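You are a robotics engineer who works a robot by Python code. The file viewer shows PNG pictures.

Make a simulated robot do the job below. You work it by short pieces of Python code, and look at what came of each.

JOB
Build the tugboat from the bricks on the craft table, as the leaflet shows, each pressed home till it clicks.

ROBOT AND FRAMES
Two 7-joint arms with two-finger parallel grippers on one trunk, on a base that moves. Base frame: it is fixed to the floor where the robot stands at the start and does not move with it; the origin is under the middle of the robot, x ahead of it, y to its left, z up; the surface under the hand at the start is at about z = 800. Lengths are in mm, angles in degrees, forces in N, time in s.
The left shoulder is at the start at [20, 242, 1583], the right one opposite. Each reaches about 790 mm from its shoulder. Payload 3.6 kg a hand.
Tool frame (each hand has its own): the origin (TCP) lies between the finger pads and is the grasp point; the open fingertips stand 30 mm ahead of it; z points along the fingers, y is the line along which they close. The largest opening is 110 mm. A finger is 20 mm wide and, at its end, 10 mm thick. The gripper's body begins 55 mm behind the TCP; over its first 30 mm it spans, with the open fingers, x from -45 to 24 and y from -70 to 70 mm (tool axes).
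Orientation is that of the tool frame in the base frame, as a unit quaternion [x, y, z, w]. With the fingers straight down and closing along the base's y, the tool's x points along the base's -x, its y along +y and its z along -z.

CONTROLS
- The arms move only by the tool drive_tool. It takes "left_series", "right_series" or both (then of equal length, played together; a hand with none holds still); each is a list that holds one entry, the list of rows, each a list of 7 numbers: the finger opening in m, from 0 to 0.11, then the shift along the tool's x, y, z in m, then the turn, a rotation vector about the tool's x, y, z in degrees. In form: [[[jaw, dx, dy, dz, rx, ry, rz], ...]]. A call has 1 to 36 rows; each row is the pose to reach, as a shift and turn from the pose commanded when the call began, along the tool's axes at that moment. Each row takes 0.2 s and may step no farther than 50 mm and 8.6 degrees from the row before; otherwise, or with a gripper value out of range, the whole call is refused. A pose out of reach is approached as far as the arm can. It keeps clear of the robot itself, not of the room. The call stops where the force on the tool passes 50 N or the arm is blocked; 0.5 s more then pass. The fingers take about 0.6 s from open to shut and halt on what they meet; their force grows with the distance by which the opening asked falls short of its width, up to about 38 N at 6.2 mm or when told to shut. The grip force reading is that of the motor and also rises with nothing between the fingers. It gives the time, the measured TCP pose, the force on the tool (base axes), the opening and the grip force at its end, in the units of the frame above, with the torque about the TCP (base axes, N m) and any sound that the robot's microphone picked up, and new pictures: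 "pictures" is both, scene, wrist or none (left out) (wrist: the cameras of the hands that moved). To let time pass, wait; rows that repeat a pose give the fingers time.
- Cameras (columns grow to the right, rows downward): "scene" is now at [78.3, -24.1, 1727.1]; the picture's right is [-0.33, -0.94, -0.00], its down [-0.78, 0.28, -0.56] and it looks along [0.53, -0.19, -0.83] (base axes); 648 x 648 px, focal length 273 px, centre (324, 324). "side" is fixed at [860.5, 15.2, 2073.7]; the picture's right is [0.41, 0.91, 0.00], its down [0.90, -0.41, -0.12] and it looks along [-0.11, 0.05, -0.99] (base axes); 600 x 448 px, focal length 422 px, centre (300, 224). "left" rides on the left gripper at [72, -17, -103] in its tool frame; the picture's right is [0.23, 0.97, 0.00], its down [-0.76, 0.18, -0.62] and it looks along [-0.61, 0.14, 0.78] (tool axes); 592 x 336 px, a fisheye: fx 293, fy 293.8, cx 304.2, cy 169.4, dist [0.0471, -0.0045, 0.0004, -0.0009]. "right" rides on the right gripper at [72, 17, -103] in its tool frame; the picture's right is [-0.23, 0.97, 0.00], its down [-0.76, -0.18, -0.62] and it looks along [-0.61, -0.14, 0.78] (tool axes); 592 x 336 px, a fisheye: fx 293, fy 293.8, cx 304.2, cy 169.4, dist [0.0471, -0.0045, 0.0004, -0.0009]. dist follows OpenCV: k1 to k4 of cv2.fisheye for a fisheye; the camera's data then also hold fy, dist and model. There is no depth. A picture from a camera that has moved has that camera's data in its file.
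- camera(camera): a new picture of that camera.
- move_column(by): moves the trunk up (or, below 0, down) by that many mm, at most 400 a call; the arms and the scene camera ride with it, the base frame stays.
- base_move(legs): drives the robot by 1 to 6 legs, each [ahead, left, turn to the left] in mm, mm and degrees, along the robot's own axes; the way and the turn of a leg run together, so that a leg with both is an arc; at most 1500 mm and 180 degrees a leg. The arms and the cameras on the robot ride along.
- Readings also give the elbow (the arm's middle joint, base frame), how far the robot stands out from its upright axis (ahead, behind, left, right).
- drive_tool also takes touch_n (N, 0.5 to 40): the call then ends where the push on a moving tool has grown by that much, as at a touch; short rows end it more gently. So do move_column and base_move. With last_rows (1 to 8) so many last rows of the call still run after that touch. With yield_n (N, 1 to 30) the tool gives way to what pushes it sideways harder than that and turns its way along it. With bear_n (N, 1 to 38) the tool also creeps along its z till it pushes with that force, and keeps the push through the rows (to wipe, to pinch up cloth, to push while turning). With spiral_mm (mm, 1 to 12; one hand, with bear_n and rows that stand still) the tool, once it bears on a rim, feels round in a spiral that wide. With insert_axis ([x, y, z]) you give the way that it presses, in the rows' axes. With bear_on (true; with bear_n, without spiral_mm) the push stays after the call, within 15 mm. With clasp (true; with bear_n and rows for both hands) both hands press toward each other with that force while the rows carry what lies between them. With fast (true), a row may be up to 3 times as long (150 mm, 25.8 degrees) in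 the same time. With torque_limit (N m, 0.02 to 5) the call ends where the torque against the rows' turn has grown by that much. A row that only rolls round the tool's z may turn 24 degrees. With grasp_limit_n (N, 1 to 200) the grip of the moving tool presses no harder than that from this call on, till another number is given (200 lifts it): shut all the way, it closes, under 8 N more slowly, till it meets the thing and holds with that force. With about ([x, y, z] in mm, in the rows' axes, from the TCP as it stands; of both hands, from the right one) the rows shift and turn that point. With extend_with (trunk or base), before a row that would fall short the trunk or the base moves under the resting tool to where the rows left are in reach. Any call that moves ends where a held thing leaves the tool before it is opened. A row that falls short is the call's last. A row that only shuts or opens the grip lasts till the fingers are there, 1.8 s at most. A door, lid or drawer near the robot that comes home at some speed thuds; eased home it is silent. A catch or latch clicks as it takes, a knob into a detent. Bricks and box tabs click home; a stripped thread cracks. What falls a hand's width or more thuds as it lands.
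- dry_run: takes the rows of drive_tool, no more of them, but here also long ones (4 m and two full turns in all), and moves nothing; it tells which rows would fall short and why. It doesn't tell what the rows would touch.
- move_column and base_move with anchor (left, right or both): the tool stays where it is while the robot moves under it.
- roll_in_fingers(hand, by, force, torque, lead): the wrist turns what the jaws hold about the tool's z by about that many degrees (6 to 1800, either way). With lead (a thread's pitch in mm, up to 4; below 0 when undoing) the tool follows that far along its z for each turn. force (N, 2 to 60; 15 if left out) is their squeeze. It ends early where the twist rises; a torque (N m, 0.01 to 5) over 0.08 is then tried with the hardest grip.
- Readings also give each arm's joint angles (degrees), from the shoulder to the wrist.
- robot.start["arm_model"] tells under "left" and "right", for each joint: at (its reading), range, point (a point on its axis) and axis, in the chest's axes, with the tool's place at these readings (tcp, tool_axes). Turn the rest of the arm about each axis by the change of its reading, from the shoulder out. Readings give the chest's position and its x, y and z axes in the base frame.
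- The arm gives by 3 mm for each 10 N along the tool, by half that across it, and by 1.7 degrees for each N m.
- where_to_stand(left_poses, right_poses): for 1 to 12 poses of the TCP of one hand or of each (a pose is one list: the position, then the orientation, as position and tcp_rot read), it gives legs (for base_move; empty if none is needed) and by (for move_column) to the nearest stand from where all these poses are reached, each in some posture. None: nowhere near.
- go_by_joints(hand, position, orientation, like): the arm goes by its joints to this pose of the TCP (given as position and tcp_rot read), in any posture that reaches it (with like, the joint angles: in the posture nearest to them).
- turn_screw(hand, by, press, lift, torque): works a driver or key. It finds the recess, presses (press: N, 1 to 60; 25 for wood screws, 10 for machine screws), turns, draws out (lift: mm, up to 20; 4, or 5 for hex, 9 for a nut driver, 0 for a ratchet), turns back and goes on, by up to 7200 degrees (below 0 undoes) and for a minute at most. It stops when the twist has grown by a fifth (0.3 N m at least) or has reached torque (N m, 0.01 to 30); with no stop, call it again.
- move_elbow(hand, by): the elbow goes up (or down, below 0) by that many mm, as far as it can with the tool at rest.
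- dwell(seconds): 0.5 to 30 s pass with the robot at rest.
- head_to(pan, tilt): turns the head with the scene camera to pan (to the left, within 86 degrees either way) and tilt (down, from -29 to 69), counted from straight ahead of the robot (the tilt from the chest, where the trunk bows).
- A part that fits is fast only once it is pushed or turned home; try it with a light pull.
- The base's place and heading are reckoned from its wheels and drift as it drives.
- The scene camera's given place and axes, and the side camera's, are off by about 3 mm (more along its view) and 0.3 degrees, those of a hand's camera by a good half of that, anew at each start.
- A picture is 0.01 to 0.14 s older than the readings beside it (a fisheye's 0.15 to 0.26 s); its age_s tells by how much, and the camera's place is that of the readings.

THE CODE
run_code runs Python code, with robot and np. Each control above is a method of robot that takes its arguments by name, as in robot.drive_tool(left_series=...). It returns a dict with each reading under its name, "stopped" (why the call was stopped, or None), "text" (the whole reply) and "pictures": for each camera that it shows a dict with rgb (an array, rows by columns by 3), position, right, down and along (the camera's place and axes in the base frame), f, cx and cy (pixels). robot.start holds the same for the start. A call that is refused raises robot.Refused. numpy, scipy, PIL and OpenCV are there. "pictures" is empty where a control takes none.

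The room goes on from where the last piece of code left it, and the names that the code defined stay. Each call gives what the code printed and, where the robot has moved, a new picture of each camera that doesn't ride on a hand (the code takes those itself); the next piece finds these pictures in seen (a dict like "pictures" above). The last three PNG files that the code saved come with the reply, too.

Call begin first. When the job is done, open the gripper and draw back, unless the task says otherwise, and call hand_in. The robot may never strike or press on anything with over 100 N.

Request:
begin()

```text
The code runs in /workdir/runs/start0.
clock: 0.0
left_position: [411.2, 35.4, 1131.4]
left_tcp_rot: [0.0, 1.0, 0.0, 0.0]
left_contact_force: [-0.8, 0.3, -0.7]
left_torque: [0.0, -0.02, -0.01]
left_gripper_width: 110.0
left_gripper_force: 0.1
left_joint angles: [23.0, -7.5, -30.9, 74.7, 47.4, -121.5, 73.8]
left_elbow: [163.3, 186.4, 1308.4]
right_position: [421.7, -384.6, 1133.6]
right_tcp_rot: [0.0, 1.0, 0.0, 0.0]
right_contact_force: [0.1, -0.3, 0.3]
right_torque: [0.02, 0.02, -0.01]
right_gripper_width: 109.9
right_gripper_force: 0.1
right_joint angles: [40.1, 52.5, -63.1, 80.2, 88.2, -84.2, 49.3]
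right_elbow: [163.9, -473.5, 1429.5]
trunk travel left (down, up): [-696.0, 67.0]
robot x, y, heading: [0.6, 1.4, -0.3]
stands out: [480.0, 270.0, 301.0, 545.0]
chest position: [0.7, -0.2, 1583.4]
chest axes: [[1.0, 0.0, -0.0016], [0.0, 1.0, 0.0002], [0.0016, -0.0002, 1.0]]
head pan, tilt: [-19.5, 55.9]
at 0 s; pictures: scene, side
```

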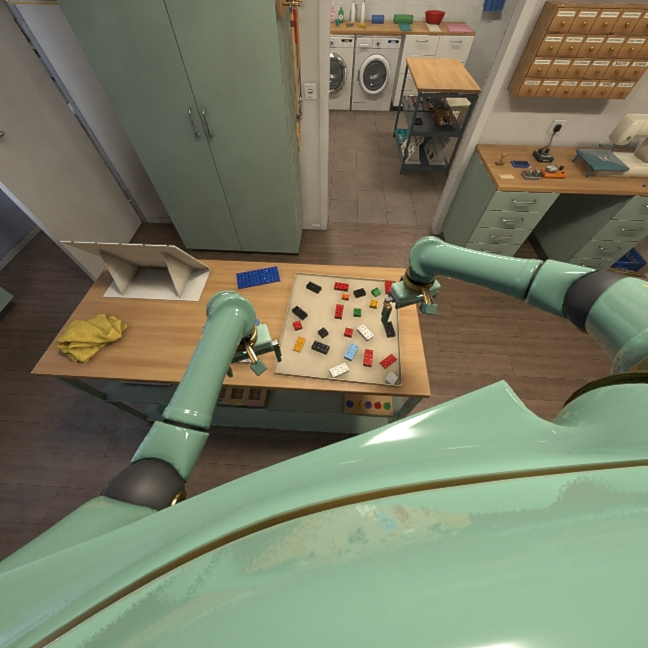

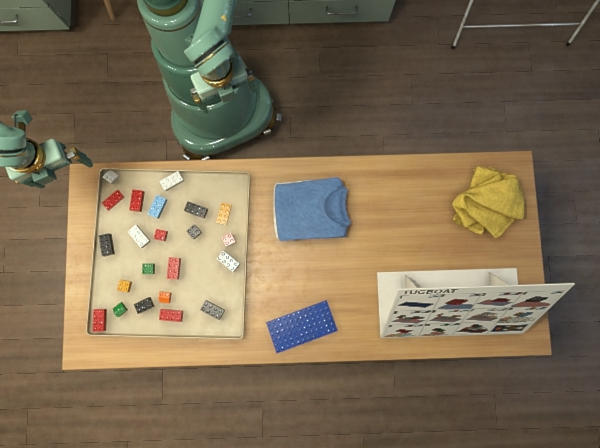

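```python
import numpy as np, cv2, json
from PIL import Image
s=robot.start
print(s.keys())
for k,v in s.items():
    if k not in('pictures','text'): print(k, v)
for k,p in s['pictures'].items():
    print(k,{a:(b if a!='rgb' else b.shape) for a,b in p.items()})
def save(rgb,name,crop=None,scale=1):
    im=Image.fromarray(np.asarray(rgb).astype(np.uint8))
    if crop: im=im.crop(crop)
    if scale!=1: im=im.resize((int(im.width*scale),int(im.height*scale)),Image.LANCZOS)
    im.save(name)
save(s['pictures']['side']['rgb'],'a.png',(360,250,600,360),5)
save(s['pictures']['side']['rgb'],'b.png',(60,140,360,380),4)
```

```text
dict_keys(['stopped', 'text', 'clock', 'left_position', 'left_tcp_rot', 'left_contact_force', 'left_torque', 'left_gripper_width', 'left_gripper_force', 'left_joint angles', 'left_elbow', 'right_position', 'right_tcp_rot', 'right_contact_force', 'right_torque', 'right_gripper_width', 'right_gripper_force', 'right_joint angles', 'right_elbow', 'trunk travel left (down, up)', 'robot x, y, heading', 'stands out', 'chest position', 'chest axes', 'head pan, tilt', 'pictures', 'arm_model'])
stopped None
clock 0.0
left_position [411.2, 35.4, 1131.4]
left_tcp_rot [0.0, 1.0, 0.0, 0.0]
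left_contact_force [-0.8, 0.3, -0.7]
left_torque [0.0, -0.02, -0.01]
left_gripper_width 110.0
left_gripper_force 0.1
left_joint angles [23.0, -7.5, -30.9, 74.7, 47.4, -121.5, 73.8]
left_elbow [163.3, 186.4, 1308.4]
right_position [421.7, -384.6, 1133.6]
right_tcp_rot [0.0, 1.0, 0.0, 0.0]
right_contact_force [0.1, -0.3, 0.3]
right_torque [0.02, 0.02, -0.01]
right_gripper_width 109.9
right_gripper_force 0.1
right_joint angles [40.1, 52.5, -63.1, 80.2, 88.2, -84.2, 49.3]
right_elbow [163.9, -473.5, 1429.5]
trunk travel left (down, up) [-696.0, 67.0]
robot x, y, heading [0.6, 1.4, -0.3]
stands out [480.0, 270.0, 301.0, 545.0]
chest position [0.7, -0.2, 1583.4]
chest axes [[1.0, 0.0, -0.0016], [0.0, 1.0, 0.0002], [0.0016, -0.0002, 1.0]]
head pan, tilt [-19.5, 55.9]
arm_model {'left': {'at': [22.97, -7.49, -30.88, 74.73, 47.36, -121.49, 73.83], 'range': [[-66.0, 170.0], [-23.0, 147.0], [-147.0, 147.0], [2.0, 144.0], [-164.0, 164.0], [-164.0, 164.0], [-172.0, 172.0]], 'point': [[19.4, 174.0, 0.2], [19.4, 242.0, 0.2], [55.7, 229.8, -85.2], [162.5, 186.5, -273.0], [244.9, 138.3, -288.6], [409.2, 35.4, -260.7], [409.3, 35.5, -315.7]], 'axis': [[0.0, -1.0, 0.0002], [0.9206, 0.0001, 0.3906], [-0.3872, 0.1305, 0.9127], [-0.5161, -0.851, -0.0973], [-0.839, 0.5252, -0.1425], [-0.8322, -0.2416, 0.499], [-0.0013, -0.0002, 1.0]], 'slides': [False, False, False, False, False, False, False], 'tcp': [409.4, 35.5, -450.7], 'tool_axes': [[-1.0, -0.0005, -0.0013], [-0.0005, 1.0, 0.0002], [0.0013, 0.0002, -1.0]]}, 'right': {'at': [40.14, 52.52, -63.07, 80.18, 88.17, -84.23, 49.29], 'range': [[-66.0, 170.0], [-23.0, 147.0], [-147.0, 147.0], [2.0, 144.0], [-164.0, 164.0], [-164.0, 164.0], [-172.0, 172.0]], 'point': [[19.4, -173.4, 0.3], [19.4, -241.4, 0.3], [56.2, -315.7, -43.2], [165.3, -473.2, -152.0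], [251.6, -461.9, -194.0], [419.5, -383.8, -257.5], [419.6, -383.8, -312.5]], 'axis': [[0.0, -1.0, 0.0002], [-0.7642, -0.0001, -0.6449], [0.3924, -0.7937, -0.4649], [0.4496, -0.2754, 0.8497], [0.8576, 0.3992, -0.3244], [0.6576, -0.5649, -0.4985], [0.0017, -0.001, -1.0]], 'slides': [False, False, False, False, False, False, False], 'tcp': [419.9, -383.9, -447.5], 'tool_axes': [[-1.0, -0.0006, -0.0017], [-0.0006, 1.0, -0.001], [0.0017, -0.001, -1.0]]}}
scene {'position': array([  78.3,  -24.1, 1727.1]), 'right': array([-3.339e-01, -9.426e-01, -1.000e-04]), 'down': array([-0.7807,  0.2766, -0.5604]), 'along': array([ 0.5282, -0.1871, -0.8282]), 'f': 273.1, 'cx': 324.0, 'cy': 324.0, 'age_s': 0.026, 'rgb': (648, 648, 3)}
right {'position': array([ 347.5, -366.4, 1235.9]), 'right': array([2.258e-01, 9.742e-01, 5.000e-04]), 'down': array([ 0.7622, -0.177 ,  0.6226]), 'along': array([ 0.6066, -0.1402, -0.7825]), 'f': 293.0, 'cx': 304.2, 'cy': 169.4, 'fy': 293.8, 'dist': array([ 0.0471, -0.0045,  0.0004, -0.0009]), 'model': 'fisheye', 'age_s': 0.185, 'rgb': (336, 592, 3)}
left {'position': array([ 338.3,   19.6, 1233.8]), 'right': array([-2.273e-01,  9.738e-01,  7.000e-04]), 'down': array([0.762 , 0.1774, 0.6227]), 'along': array([ 0.6063,  0.142 , -0.7825]), 'f': 293.0, 'cx': 304.2, 'cy': 169.4, 'fy': 293.8, 'dist': array([ 0.0471, -0.0045,  0.0004, -0.0009]), 'model': 'fisheye', 'age_s': 0.179, 'rgb': (336, 592, 3)}
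side {'position': array([ 860.5,   15.2, 2073.7]), 'right': array([0.4146, 0.91  , 0.    ]), 'down': array([ 0.9035, -0.4116, -0.1196]), 'along': array([-0.1089,  0.0496, -0.9928]), 'f': 422.1, 'cx': 300.0, 'cy': 224.0, 'age_s': 0.034, 'rgb': (448, 600, 3)}
at 0 s; pictures: a.png, b.png
```

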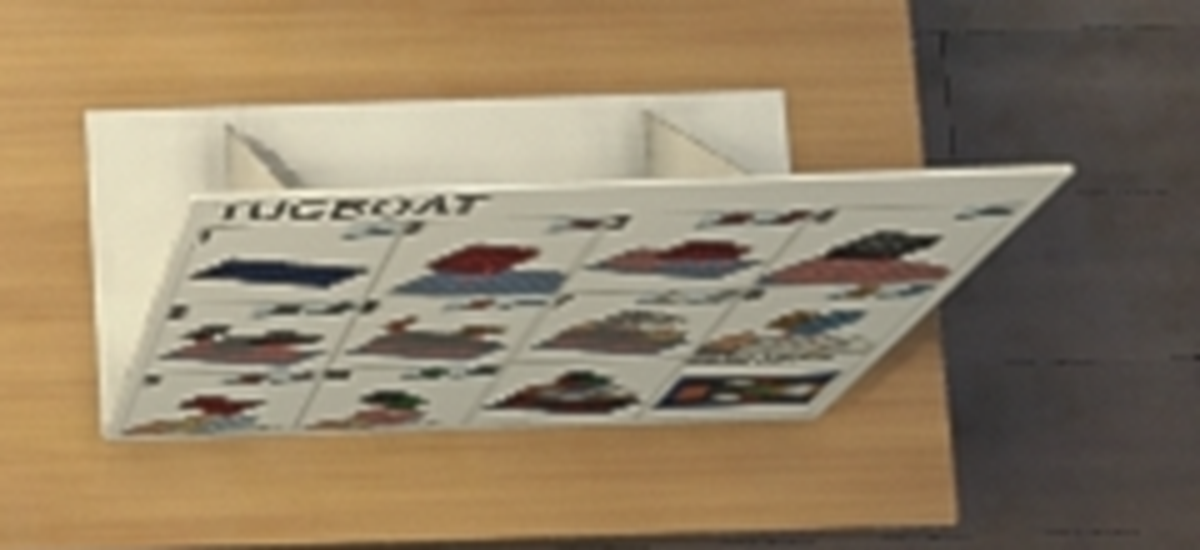

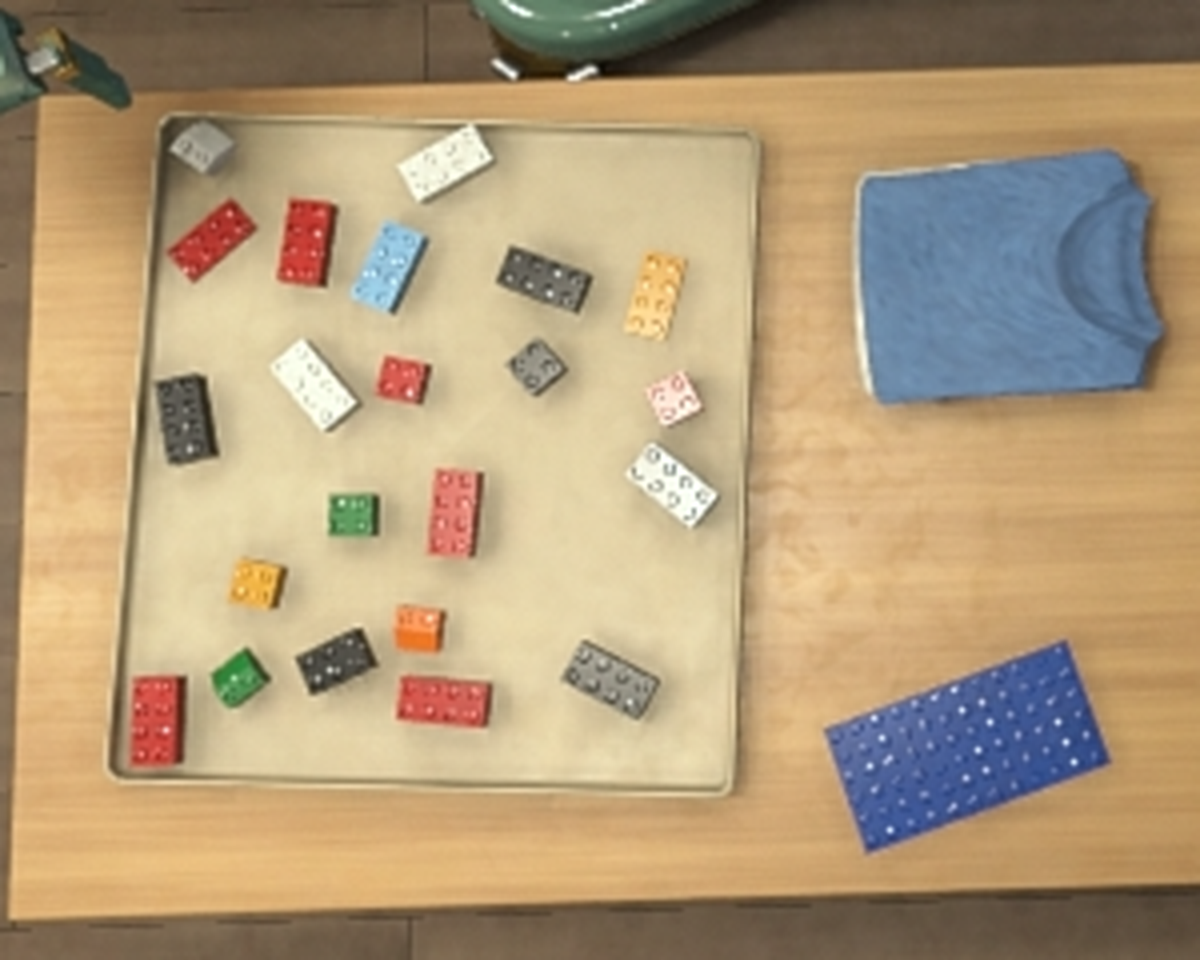

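```python
from scipy.spatial.transform import Rotation as R
def ray(p,u,v):
    if p.get('model')=='fisheye':
        K=np.array([[p['f'],0,p['cx']],[0,p['fy'],p['cy']],[0,0,1.]])
        x,y=cv2.fisheye.undistortPoints(np.array([[[u,v]]],float),K,np.array(p['dist'],float))[0,0]
    else:
        x=(u-p['cx'])/p['f'];y=(v-p['cy'])/p['f']
    d=x*np.array(p['right'])+y*np.array(p['down'])+np.array(p['along'])
    return d/np.linalg.norm(d)
def hit(p,u,v,z):
    d=ray(p,u,v);o=np.array(p['position']);return o+d*(z-o[2])/d[2]
def proj(p,P):
    P=np.atleast_2d(np.array(P,float))-np.array(p['position'])
    c=np.stack([P@np.array(p['right']),P@np.array(p['down']),P@np.array(p['along'])],1)
    if p.get('model')=='fisheye':
        r=np.hypot(c[:,0],c[:,1]);th=np.arctan2(r,c[:,2]);k=p['dist']
        td=th*(1+k[0]*th**2+k[1]*th**4+k[2]*th**6+k[3]*th**8)
        sc=td/np.maximum(r,1e-9)
        return np.stack([p['cx']+p['f']*c[:,0]*sc,p['cy']+p['fy']*c[:,1]*sc],1)
    return np.stack([p['cx']+p['f']*c[:,0]/c[:,2],p['cy']+p['f']*c[:,1]/c[:,2]],1)
np.set_printoptions(precision=1,suppress=True)
sd=s['pictures']['side'];sc=s['pictures']['scene']
for n,(u,v) in dict(c1=(70,164),c2=(532,151),c3=(551,354),c4=(63,369),plate=(302,326),leafL=(381,337),leafR=(523,333)).items(): print(n,hit(sd,u,v,800))
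for n,(u,v) in dict(c1=(430,396),c2=(31,373),c4=(417,268),plate=(258,277)).items(): print('sc',n,hit(sc,u,v,800))
for n,(u,v) in dict(cabR=(300,253),cabL=(187,249),wall=(325,229),wall2=(145,222),desk=(442,243),desk2=(460,262),door=(433,233)).items(): print('floor',n,hit(sc,u,v,0))
ims=[]
for i,(pan,tilt) in enumerate([(-75,40),(70,40),(10,35)]):
    r=robot.head_to(pan=pan,tilt=tilt);p=r['pictures']['scene'];ims.append(p);save(p['rgb'],f'h{i}.png',scale=1.4)
```

```text
c1 [ 255.8 -490.9  800. ]
c2 [811.7 828.8 800. ]
c3 [1375.   589.1  800. ]
c4 [ 821.9 -727.3  800. ]
plate [999.4 -41.6 800. ]
leafL [1124.7  156.9  800. ]
leafR [1287.8  542.8  800. ]
sc c1 [ 261.4 -480.1  800. ]
sc c2 [823.4 848.3 800. ]
sc c4 [ 825.1 -758.2  800. ]
sc plate [1020.   -32.8  800. ]
floor cabR [2002.8 -469.9    0. ]
floor cabL [2409.5  513.3    0. ]
floor wall [2256.2 -806.2    0. ]
floor wall2 [2977.   889.7    0. ]
floor desk [ 1684.  -1788.7     0. ]
floor desk2 [ 1406.6 -1796.2     0. ]
floor door [ 1841.9 -1788.8     0. ]
at 6 s; pictures: scene, side, h0.png, h1.png, h2.png
```

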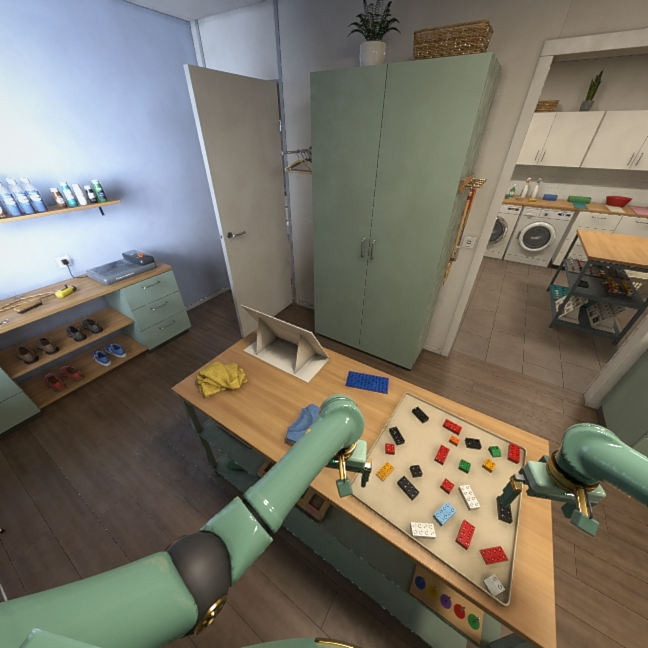

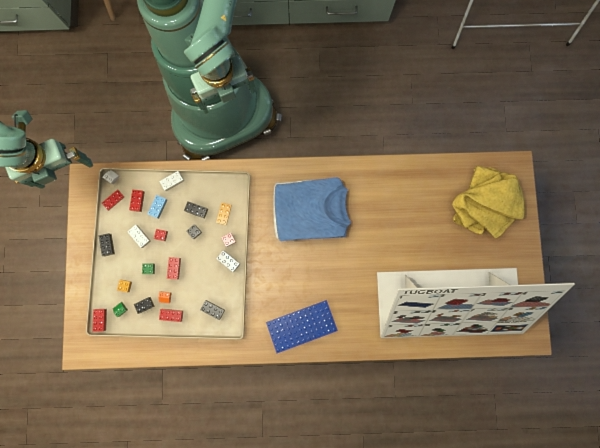

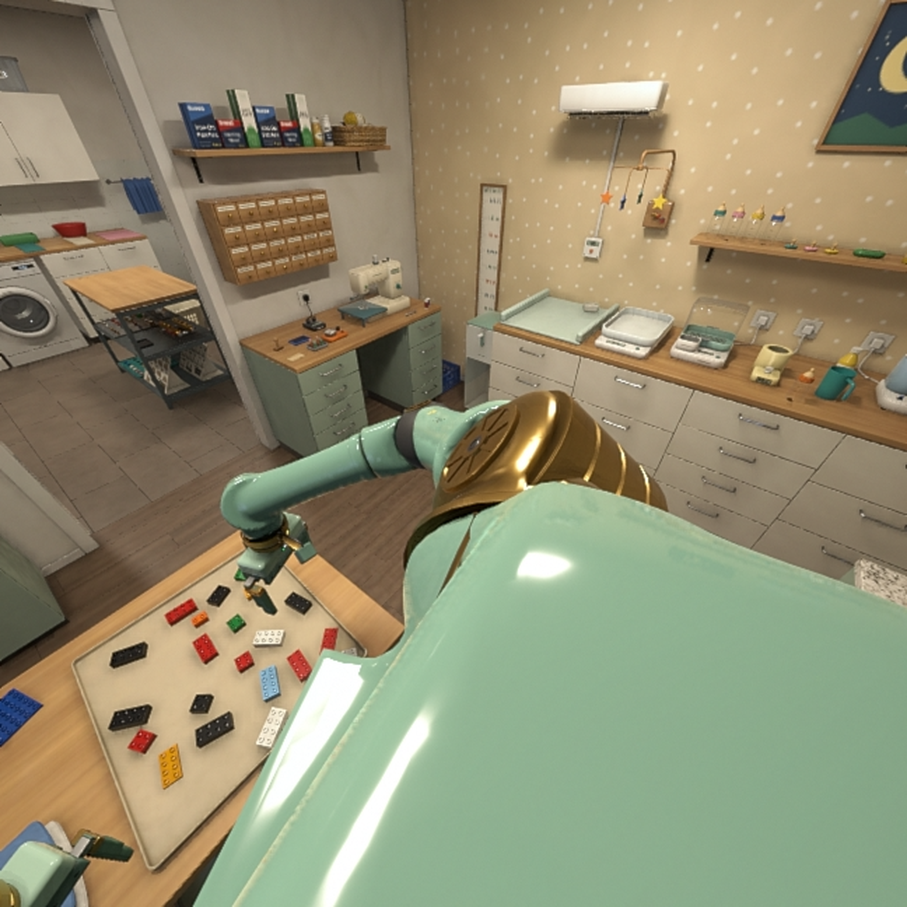

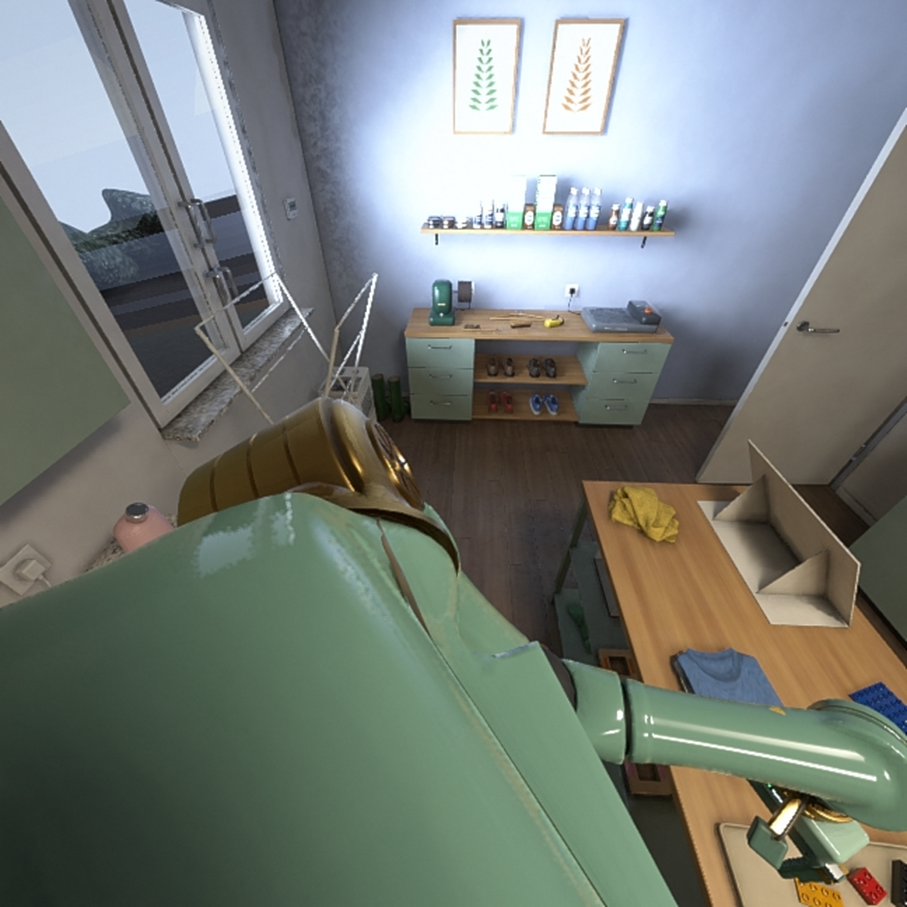

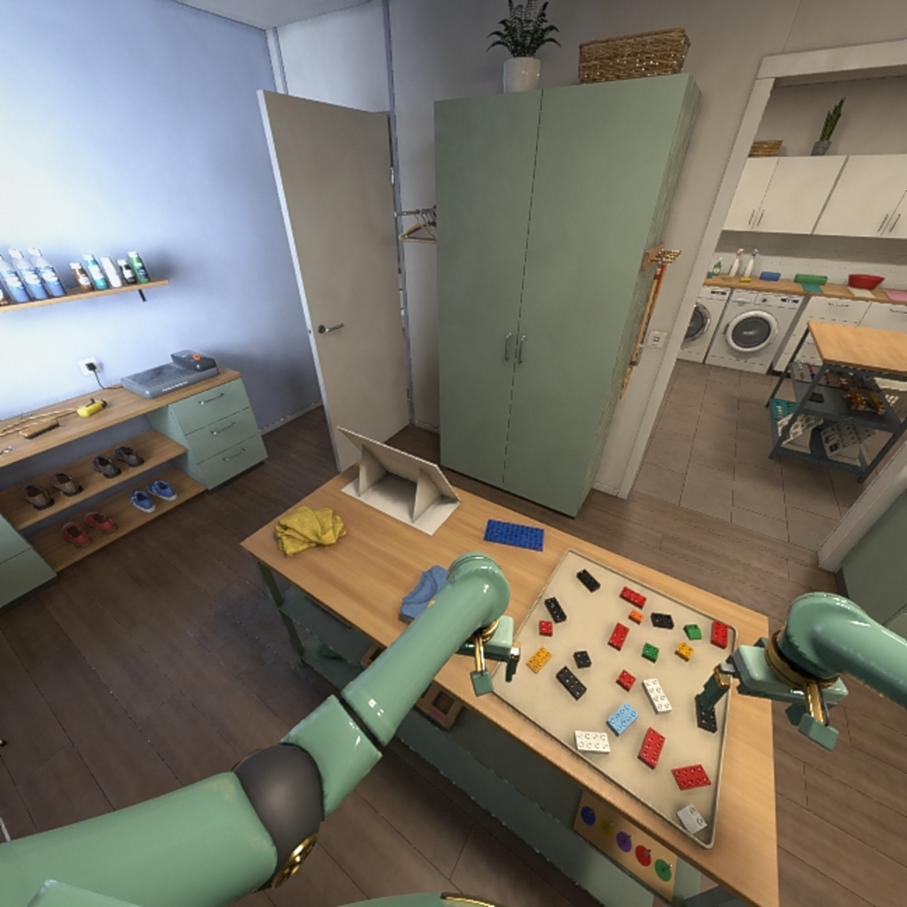

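```python
O=np.array([256,-491.]);tb=np.array([556,1320.]);tb/=np.linalg.norm(tb);ta=np.array([tb[1],-tb[0]])
def T(P): d=np.array(P[:2])-O; return np.array([d@ta,d@tb])
print('robot',T([0,0]),np.degrees(np.arctan2(ta[1],ta[0])))
p=ims[0]
for n,(u,v,z) in dict(deskFL=(316,453,0),deskTopFL=(298,372,750),deskTopFR=(441,308,750),chg=(494,330,900),chg2=(900,447,900),chgbot=(690,520,0),door=(270,449,0),doorL=(98,547,0),cab=(65,622,0),cnt=(858,562,900)).items(): print(n,T(hit(p,u/1.4,v/1.4,z)))
for n,(u,v,z) in dict(cab=(300,22,100),cab2=(70,28,100),stool=(112,22,0),base=(185,158,0),base2=(280,120,0)).items(): print(n,T(hit(sd,u,v,z)))
for k in 'left','right':
    r=robot.camera(camera=k);print(r.keys() if k=='left' else '');save(r['pictures'][k]['rgb'],k+'.png',scale=2)
```

```text
robot [-426.5  353.1] -22.841415730228924
deskFL [1691.1 -762.1]
deskTopFL [1458.4 -678.4]
deskTopFR [ 1470.8 -1925.7]
chg [  737.5 -1502.8]
chg2 [ -967.4 -1503.5]
chgbot [ -562.9 -1730.3]
door [1990.8 -586.7]
doorL [1970.   475.4]
cab [1596.2  719. ]
cnt [-836.9 -805.5]
cab [-893.7  737.3]
cab2 [-894.8 -410.6]
stool [-985.7 -247.7]
base [-241.1  138.2]
base2 [-426.2  621.8]
dict_keys(['stopped', 'text', 'taken', 'pictures'])
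at 6 s; pictures: left.png, right.png
```

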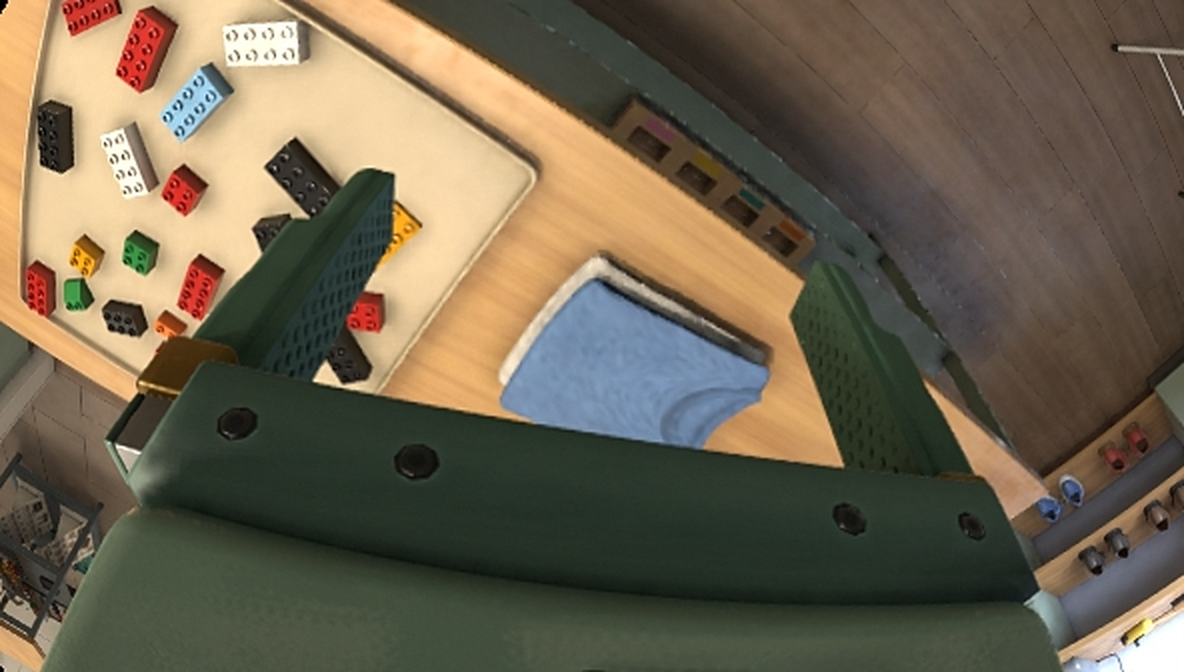

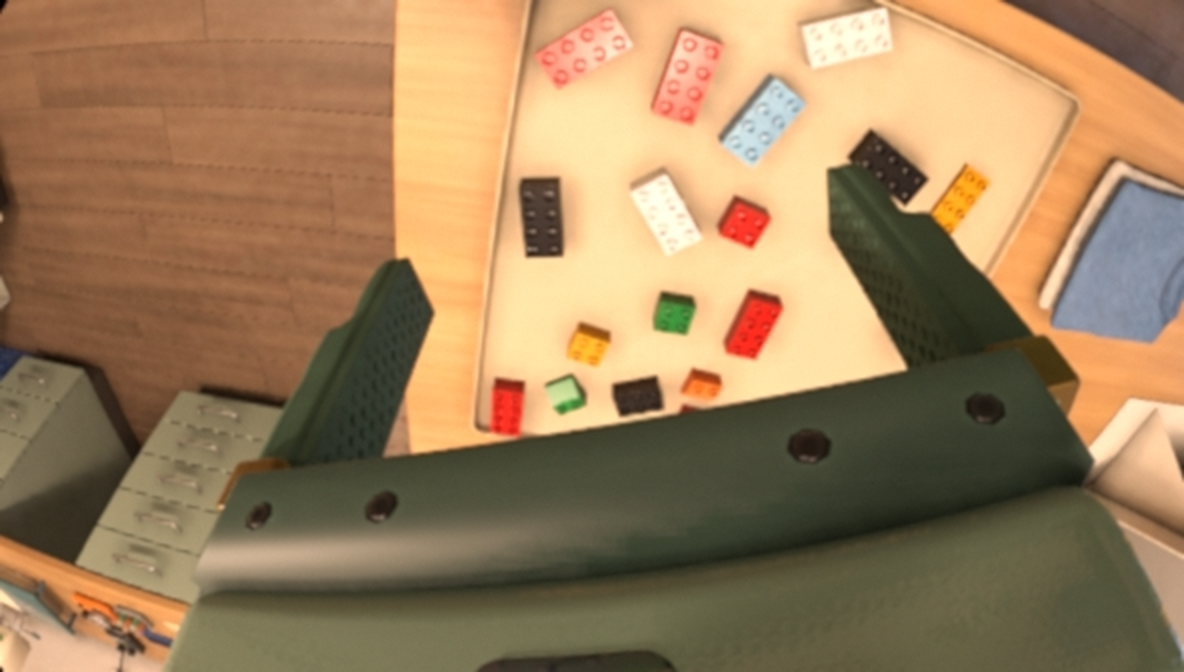

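```python
last={}
def upd(r):
    for k,v in r.items():
        if k not in('pictures',): last[k]=v
    return r
upd(s)
def pose(h): return np.array(last[h+'_position'],float),R.from_quat(last[h+'_tcp_rot'])
def rows_to(h,P,Q=None,jaw=None,step=40,astep=7,hold=0,p0=None):
    p,q=pose(h) if p0 is None else p0
    if Q is None: Q=q
    if jaw is None: jaw=JAW[h]
    d=q.inv().apply(np.array(P,float)-p); rv=(q.inv()*Q).as_rotvec(degrees=True)
    n=max(1,int(np.ceil(max(np.linalg.norm(d)/step,np.linalg.norm(rv)/astep))))
    rows=[[jaw/1000]+list(d*(i/n)/1000)+list(rv*i/n) for i in range(1,n+1)]
    rows+= [rows[-1]]*hold
    return [[float(x) for x in r] for r in rows]
JAW={'left':110,'right':110}
def brief(r,h):
    print(h,'pos',np.array(r[h+'_position']),'F',r[h+'_contact_force'],'T',r[h+'_torque'],'w',r[h+'_gripper_width'],'g',r[h+'_gripper_force'],'stop',r['stopped'],{k:v for k,v in r.items() if 'sound' in k or 'heard' in k})
def mv(h,P,Q=None,jaw=None,step=40,astep=7,hold=0,quiet=False,**kw):
    if jaw is not None: JAW[h]=jaw
    rows=rows_to(h,P,Q,jaw,step,astep,hold)
    assert len(rows)<=36,len(rows)
    r=upd(robot.drive_tool(**{h+'_series':[rows]},**kw))
    if not quiet: brief(r,h)
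    return r
r=mv('right',[380,-250,1200]);print(r['text'])
r=mv('left',[380,200,1200]);print(r['text'])
r=upd(robot.base_move(legs=[[0,0,-22.5]]));print(r['text'])
r=upd(robot.base_move(legs=[[0,-950,0]]));print(r['text'])
print(T(last['robot x, y, heading']))
```

```text
right pos [ 378.  -248.8 1201.1] F [0.0, -0.5, -1.0] T [0.01, 0.03, -0.01] w 109.9 g 0.1 stop None {}
clock: 7.3
left_position: [411.1, 35.8, 1131.4]
left_tcp_rot: [0.0, 1.0, 0.0, -0.001]
left_contact_force: [0.3, -0.7, -0.6]
left_torque: [-0.02, 0.02, 0.02]
left_gripper_width: 110.0
left_gripper_force: 0.0
left_joint angles: [23.0, -7.5, -30.9, 74.7, 47.3, -121.5, 73.9]
left_elbow: [163.3, 186.4, 1308.4]
right_position: [378.0, -248.8, 1201.1]
right_tcp_rot: [0.0, 1.0, -0.002, 0.001]
right_contact_force: [0.0, -0.5, -1.0]
right_torque: [0.01, 0.03, -0.01]
right_gripper_width: 109.9
right_gripper_force: 0.1
right_joint angles: [45.6, 49.7, -68.8, 106.7, 91.0, -101.7, 84.8]
right_elbow: [185.0, -463.5, 1432.9]
right joints allow a turn about the tool's z of: [80.0, -250.0]
trunk travel left (down, up): [-696.0, 67.0]
robot x, y, heading: [0.6, 1.4, -0.3]
stands out: [464.0, 270.0, 302.0, 535.0]
chest position: [1.3, 0.3, 1582.6]
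chest axes: [[1.0, -0.0001, -0.0016], [0.0001, 1.0, -0.0004], [0.0016, 0.0004, 1.0]]
head pan, tilt: [9.9, 35.0]
left pos [ 379.   198.5 1199.6] F [-0.2, 0.3, 0.3] T [0.04, 0.01, -0.02] w 110.0 g 0.1 stop None {}
clock: 8.7
left_position: [379.0, 198.5, 1199.6]
left_tcp_rot: [0.001, 1.0, -0.001, 0.001]
left_contact_force: [-0.2, 0.3, 0.3]
left_torque: [0.04, 0.01, -0.02]
left_gripper_width: 110.0
left_gripper_force: 0.1
left_joint angles: [11.4, -3.4, -4.8, 105.7, 68.6, -160.6, 75.3]
left_elbow: [111.1, 221.2, 1284.8]
right_position: [377.3, -249.7, 1201.5]
right_tcp_rot: [0.0, 1.0, 0.0, 0.0]
right_contact_force: [-0.3, 0.1, 0.0]
right_torque: [-0.01, -0.01, -0.01]
right_gripper_width: 109.9
right_gripper_force: 0.0
right_joint angles: [45.5, 49.7, -68.8, 106.6, 91.0, -101.5, 84.6]
right_elbow: [185.6, -463.7, 1434.1]
left joints allow a turn about the tool's z of: [260.0, -10.0]
trunk travel left (down, up): [-696.0, 67.0]
robot x, y, heading: [0.6, 1.4, -0.3]
stands out: [432.0, 270.0, 298.0, 536.0]
chest position: [0.9, -0.1, 1582.6]
chest axes: [[1.0, -0.0001, -0.0016], [0.0001, 1.0, 0.0002], [0.0016, -0.0002, 1.0]]
head pan, tilt: [9.9, 35.0]
clock: 10.1
left_position: [425.8, 40.2, 1199.2]
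left_tcp_rot: [0.194, 0.981, 0.001, -0.001]
left_contact_force: [0.1, 0.7, -0.4]
left_torque: [0.01, 0.0, -0.01]
left_gripper_width: 110.0
left_gripper_force: 0.1
left_joint angles: [11.4, -3.6, -4.9, 105.6, 68.4, -160.9, 75.5]
left_elbow: [184.6, 159.8, 1281.1]
right_position: [254.6, -375.0, 1200.1]
right_tcp_rot: [0.194, 0.981, 0.001, 0.0]
right_contact_force: [0.4, 0.5, 0.5]
right_torque: [0.0, -0.03, -0.07]
right_gripper_width: 109.9
right_gripper_force: 0.1
right_joint angles: [45.4, 49.8, -68.7, 106.7, 91.0, -101.4, 84.5]
right_elbow: [-3.6, -497.7, 1436.3]
trunk travel left (down, up): [-696.0, 67.0]
robot x, y, heading: [0.6, -4.1, -22.4]
stands out: [432.0, 304.0, 297.0, 537.0]
chest position: [0.6, -1.9, 1582.2]
chest axes: [[0.9252, -0.3795, -0.0013], [0.3795, 0.9252, 0.0007], [0.001, -0.0011, 1.0]]
head pan, tilt: [9.9, 35.0]
clock: 16.8
left_position: [75.1, -845.4, 1199.1]
left_tcp_rot: [0.191, 0.982, 0.001, 0.0]
left_contact_force: [-0.5, -0.3, 0.0]
left_torque: [-0.03, -0.02, -0.01]
left_gripper_width: 110.0
left_gripper_force: 0.0
left_joint angles: [11.4, -3.6, -4.9, 105.7, 68.4, -160.8, 75.5]
left_elbow: [-163.9, -718.9, 1284.2]
right_position: [-94.7, -1259.7, 1200.9]
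right_tcp_rot: [0.192, 0.981, 0.001, 0.0]
right_contact_force: [0.0, 0.6, 0.4]
right_torque: [0.0, 0.0, 0.03]
right_gripper_width: 109.9
right_gripper_force: 0.0
right_joint angles: [45.5, 49.7, -68.8, 106.6, 91.0, -101.5, 84.5]
right_elbow: [-351.8, -1385.4, 1435.6]
trunk travel left (down, up): [-696.0, 67.0]
robot x, y, heading: [-351.4, -883.8, -22.0]
stands out: [432.0, 304.0, 297.0, 537.0]
chest position: [-351.0, -886.4, 1584.9]
chest axes: [[0.9264, -0.3765, -0.0016], [0.3765, 0.9264, 0.0008], [0.0012, -0.0013, 1.0]]
head pan, tilt: [9.9, 35.0]
[-407.3 -597.8]
at 17 s; pictures: scene, side
```

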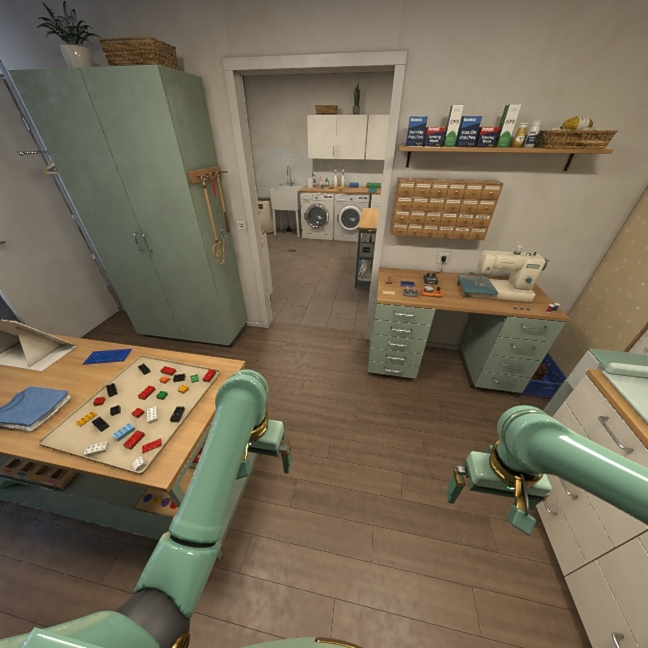

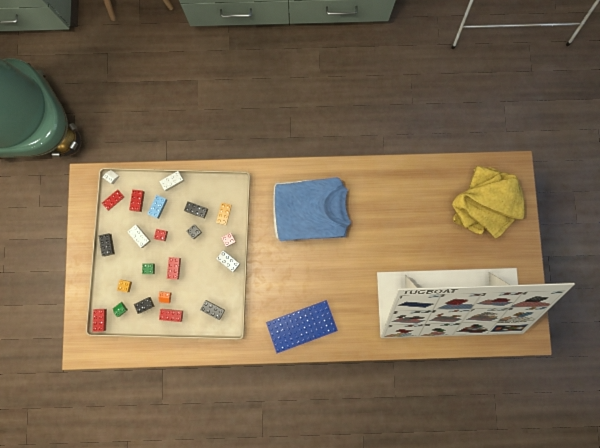

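```python
r=upd(robot.base_move(legs=[[800,0,0],[0,0,89.2],[60,-640,0]]));print(r['stopped'],last['robot x, y, heading'],T(last['robot x, y, heading']),last['stands out'])
```

```text
None [1011.4, -1402.0, 65.1] [1049.8 -546.3] [432.0, 307.0, 297.0, 537.0]
at 34 s; pictures: scene, side
```

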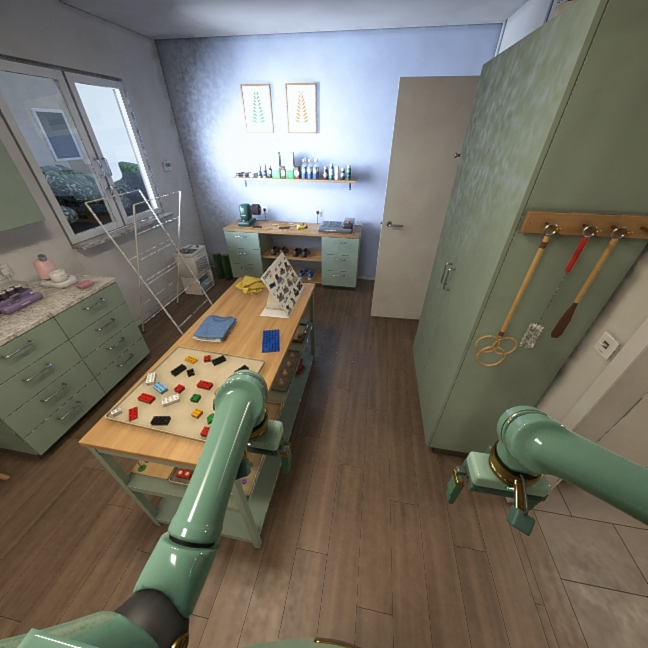

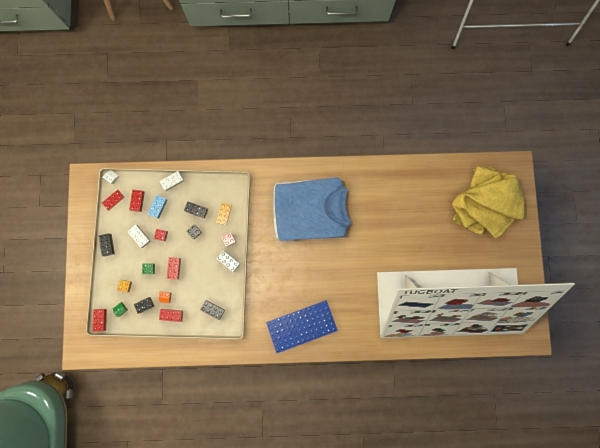

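```python
p=seen['scene']
for n,(u,v,z) in dict(c1=(80,441,800),c3=(315,284,800),leg=(258,547,0),cab=(427,448,0),cab2=(412,350,0)).items(): print(n,T(hit(p,u,v,z)))
r=upd(robot.base_move(legs=[[100,0,0],[0,0,92]]));print(r['stopped'],last['robot x, y, heading'],T(last['robot x, y, heading']),last['stands out'])
r=upd(robot.base_move(legs=[[0,-700,0]]));print(r['stopped'],last['robot x, y, heading'],T(last['robot x, y, heading']),last['stands out'])
r=upd(robot.head_to(pan=-20,tilt=50))
```

```text
c1 [40.6 13.9]
c3 [ 709.7 1426.9]
leg [631.2  -3.9]
cab [1589.7  674.4]
cab2 [1616.3 1709.1]
None [1053.4, -1309.5, 155.8] [1052.6 -444.8] [432.0, 325.0, 299.0, 535.0]
None [1348.1, -658.2, 155.2] [1071.4  269.8] [432.0, 325.0, 300.0, 535.0]
at 46 s; pictures: scene, side
```

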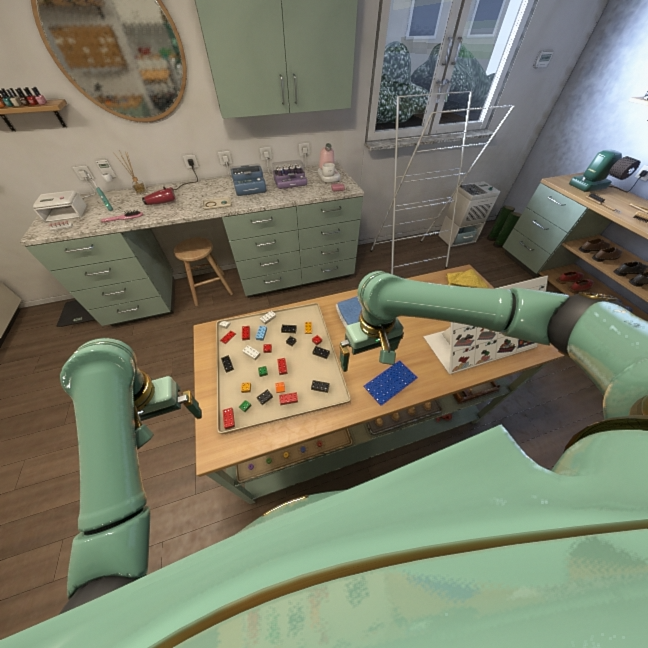

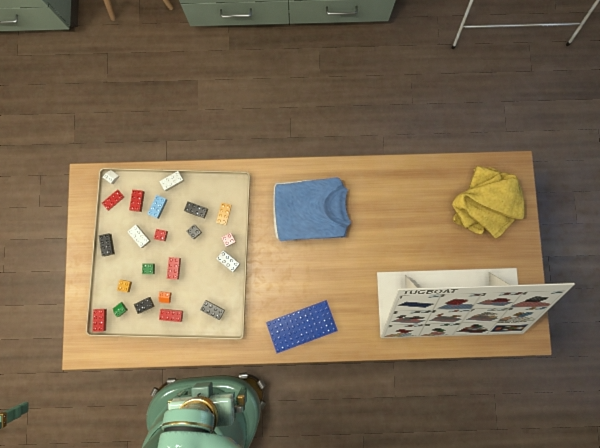

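```python
def tri(obs):
    A=np.zeros((3,3));b=np.zeros(3)
    for p,u,v in obs:
        d=ray(p,u,v);M=np.eye(3)-np.outer(d,d);A+=M;b+=M@np.array(p['position'])
    return np.linalg.solve(A,b)
for a,b in [((408,289),(441,466)),((575,283),(338,427))]:
    P=tri([(sd,*a),(ims[2],b[0]/1.4,b[1]/1.4)]);print(P,T(P))
def Rb(P):
    x,y,h=last['robot x, y, heading'];h=np.radians(h);d=np.array(P[:2])-[x,y]
    return np.array([d[0]*np.cos(h)+d[1]*np.sin(h),-d[0]*np.sin(h)+d[1]*np.cos(h)]+list(P[2:]))
def W(P):
    x,y,h=last['robot x, y, heading'];h=np.radians(h)
    return np.array([x+P[0]*np.cos(h)-P[1]*np.sin(h),y+P[0]*np.sin(h)+P[1]*np.cos(h)]+list(P[2:]))
p=seen['scene']
for n,(u,v,z) in dict(c1=(194,326,800),c4=(196,475,800),c3=(563,355,800),c2=(470,265,800),plate=(390,383,800),leaf=(449,373,800)).items(): print(n,T(hit(p,u,v,z)),Rb(hit(p,u,v,z)))
save(p['rgb'],'a.png',(400,250,600,400),5)
```

```text
[ 996.3  221.6 1068.5] [405.6 944.1]
[1145.3  599.5 1072.9] [ 396.2 1350.2]
c1 [57.3 46.1] [1005.8  258.   800. ]
c4 [673.8   1.8] [388.2 281.3 800. ]
c3 [ 771.9 1431.4] [  339.  -1150.9   800. ]
c2 [ 163.  1480.7] [  949.2 -1179.3   800. ]
plate [621.7 711.2] [ 464.5 -425.9  800. ]
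leaf [668.8 946. ] [ 425.5 -662.2  800. ]
at 46 s; pictures: a.png
```

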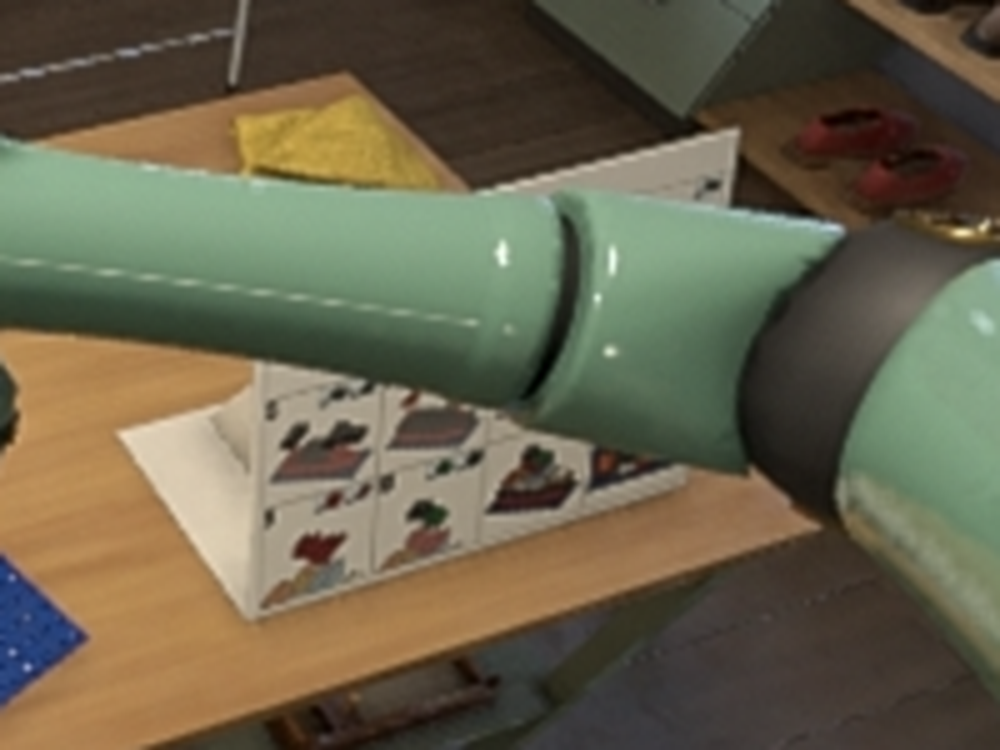

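```python
r=upd(robot.base_move(legs=[[0,0,-2],[-30,-1000,0]]));print(r['stopped'],last['robot x, y, heading'],T(last['robot x, y, heading']),last['stands out'])
r=upd(robot.head_to(pan=0,tilt=55));p=r['pictures']['scene']
save(p['rgb'],'a.png',(124,200,524,500),3)
```

```text
None [1832.4, 233.6, 152.8] [1171.5 1279.7] [432.0, 324.0, 299.0, 535.0]
at 55 s; pictures: scene, side, a.png
```

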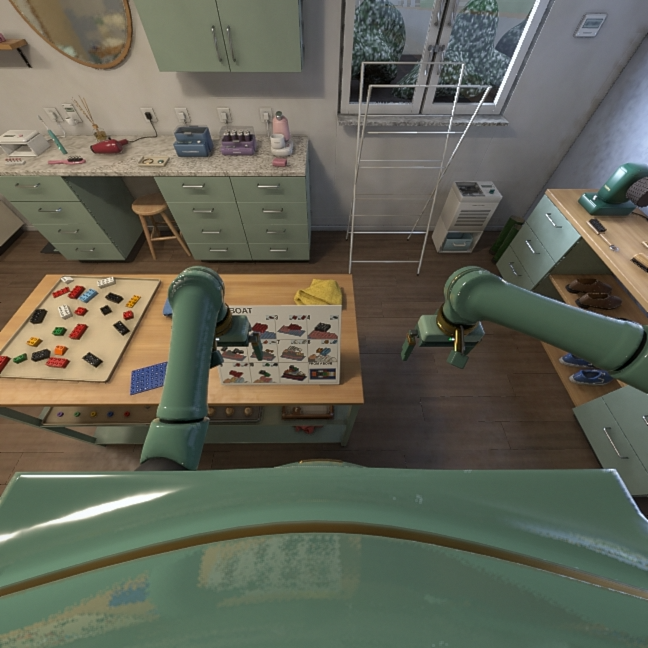

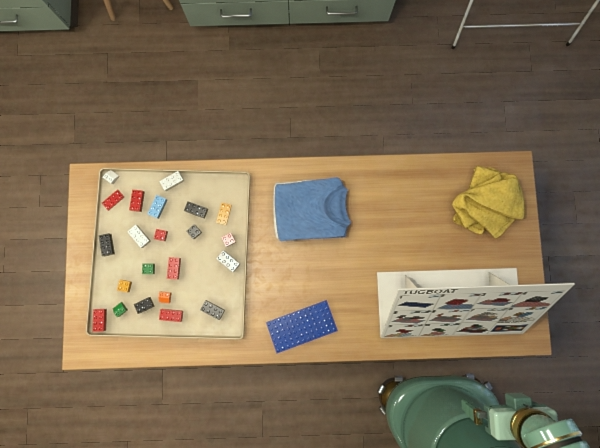

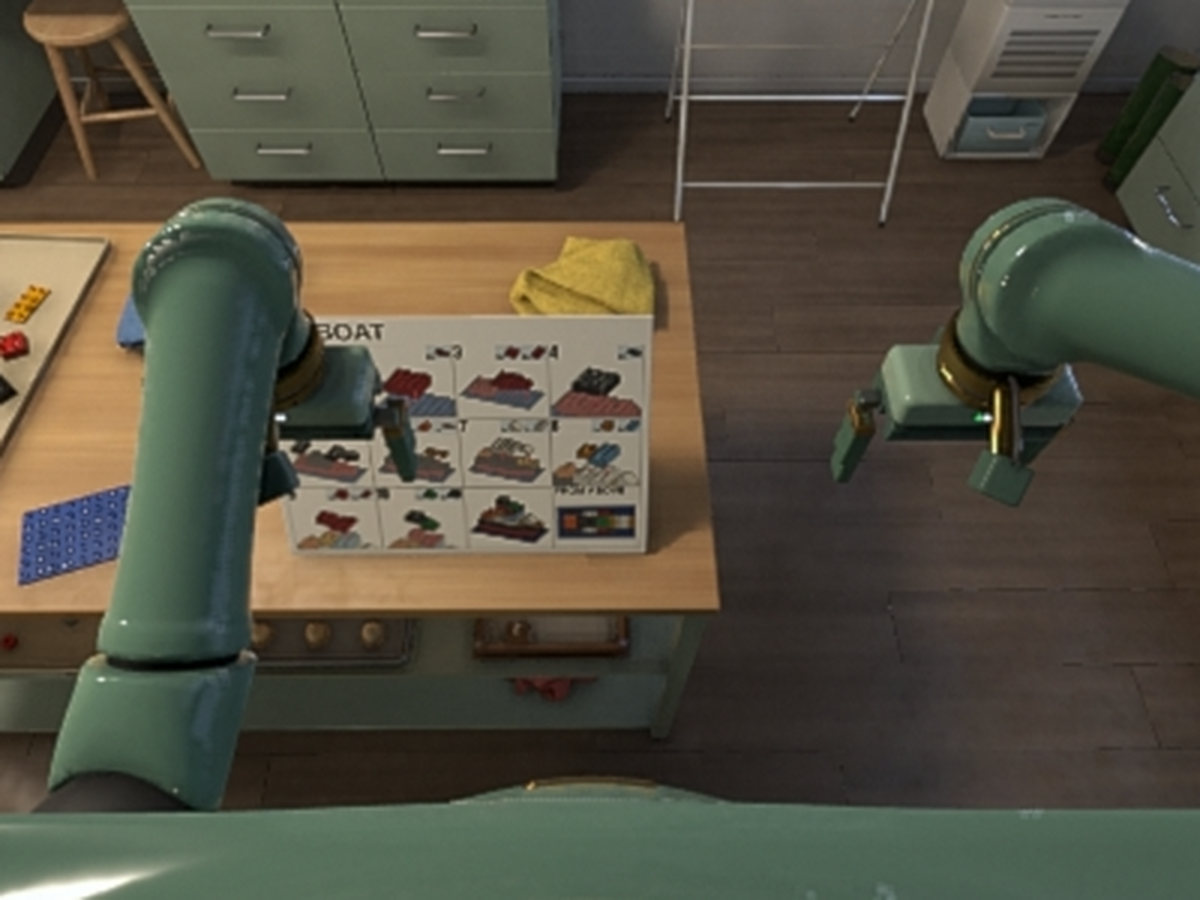

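```python
BL=hit(p,221,384,800);BR=hit(p,340,384,800);TR=hit(p,342,305,1070)
print(Rb(BL),Rb(BR),Rb(TR))
def Qh(yaw=0,pitch=0,world=False):
    # fingers down; yaw about vertical relative to robot heading; pitch forward
    h=0 if world else last['robot x, y, heading'][2]
    return R.from_euler('z',h+yaw,degrees=True)*R.from_euler('y',-pitch,degrees=True)*R.from_quat([0,1,0,0])
ex=(BR-BL)/np.linalg.norm(BR-BL);ey=TR-BR;ey-=ex*(ey@ex);LH=np.linalg.norm(ey);ey/=LH;en=np.cross(ex,ey);LW=np.linalg.norm(BR-BL)
print(LW,LH,en)
CAM={'left':np.array([72,-17,-103.]),'right':np.array([72,17,-103.])}
def leafpose(u,v,d,pitch=32):
    Q=Qh(0,pitch);C=BL+ex*u+ey*v+en*d
    return C-Q.apply(CAM['left']),Q
P,Q=leafpose(LW/2,LH*.55,290);print(Rb(P))
print(robot.dry_run(left_series=[rows_to('left',P,Q)])['text'])
```

```text
[474.7 370.6 800. ] [473.6 -57.6 800. ] [ 619.8  -56.2 1070. ]
428.20388584648765 307.05030776732997 [ 0.8 -0.4  0.5]
[ 415.2  173.9 1037.4]
every row is in reach
at 55 s; pictures: scene, side
```

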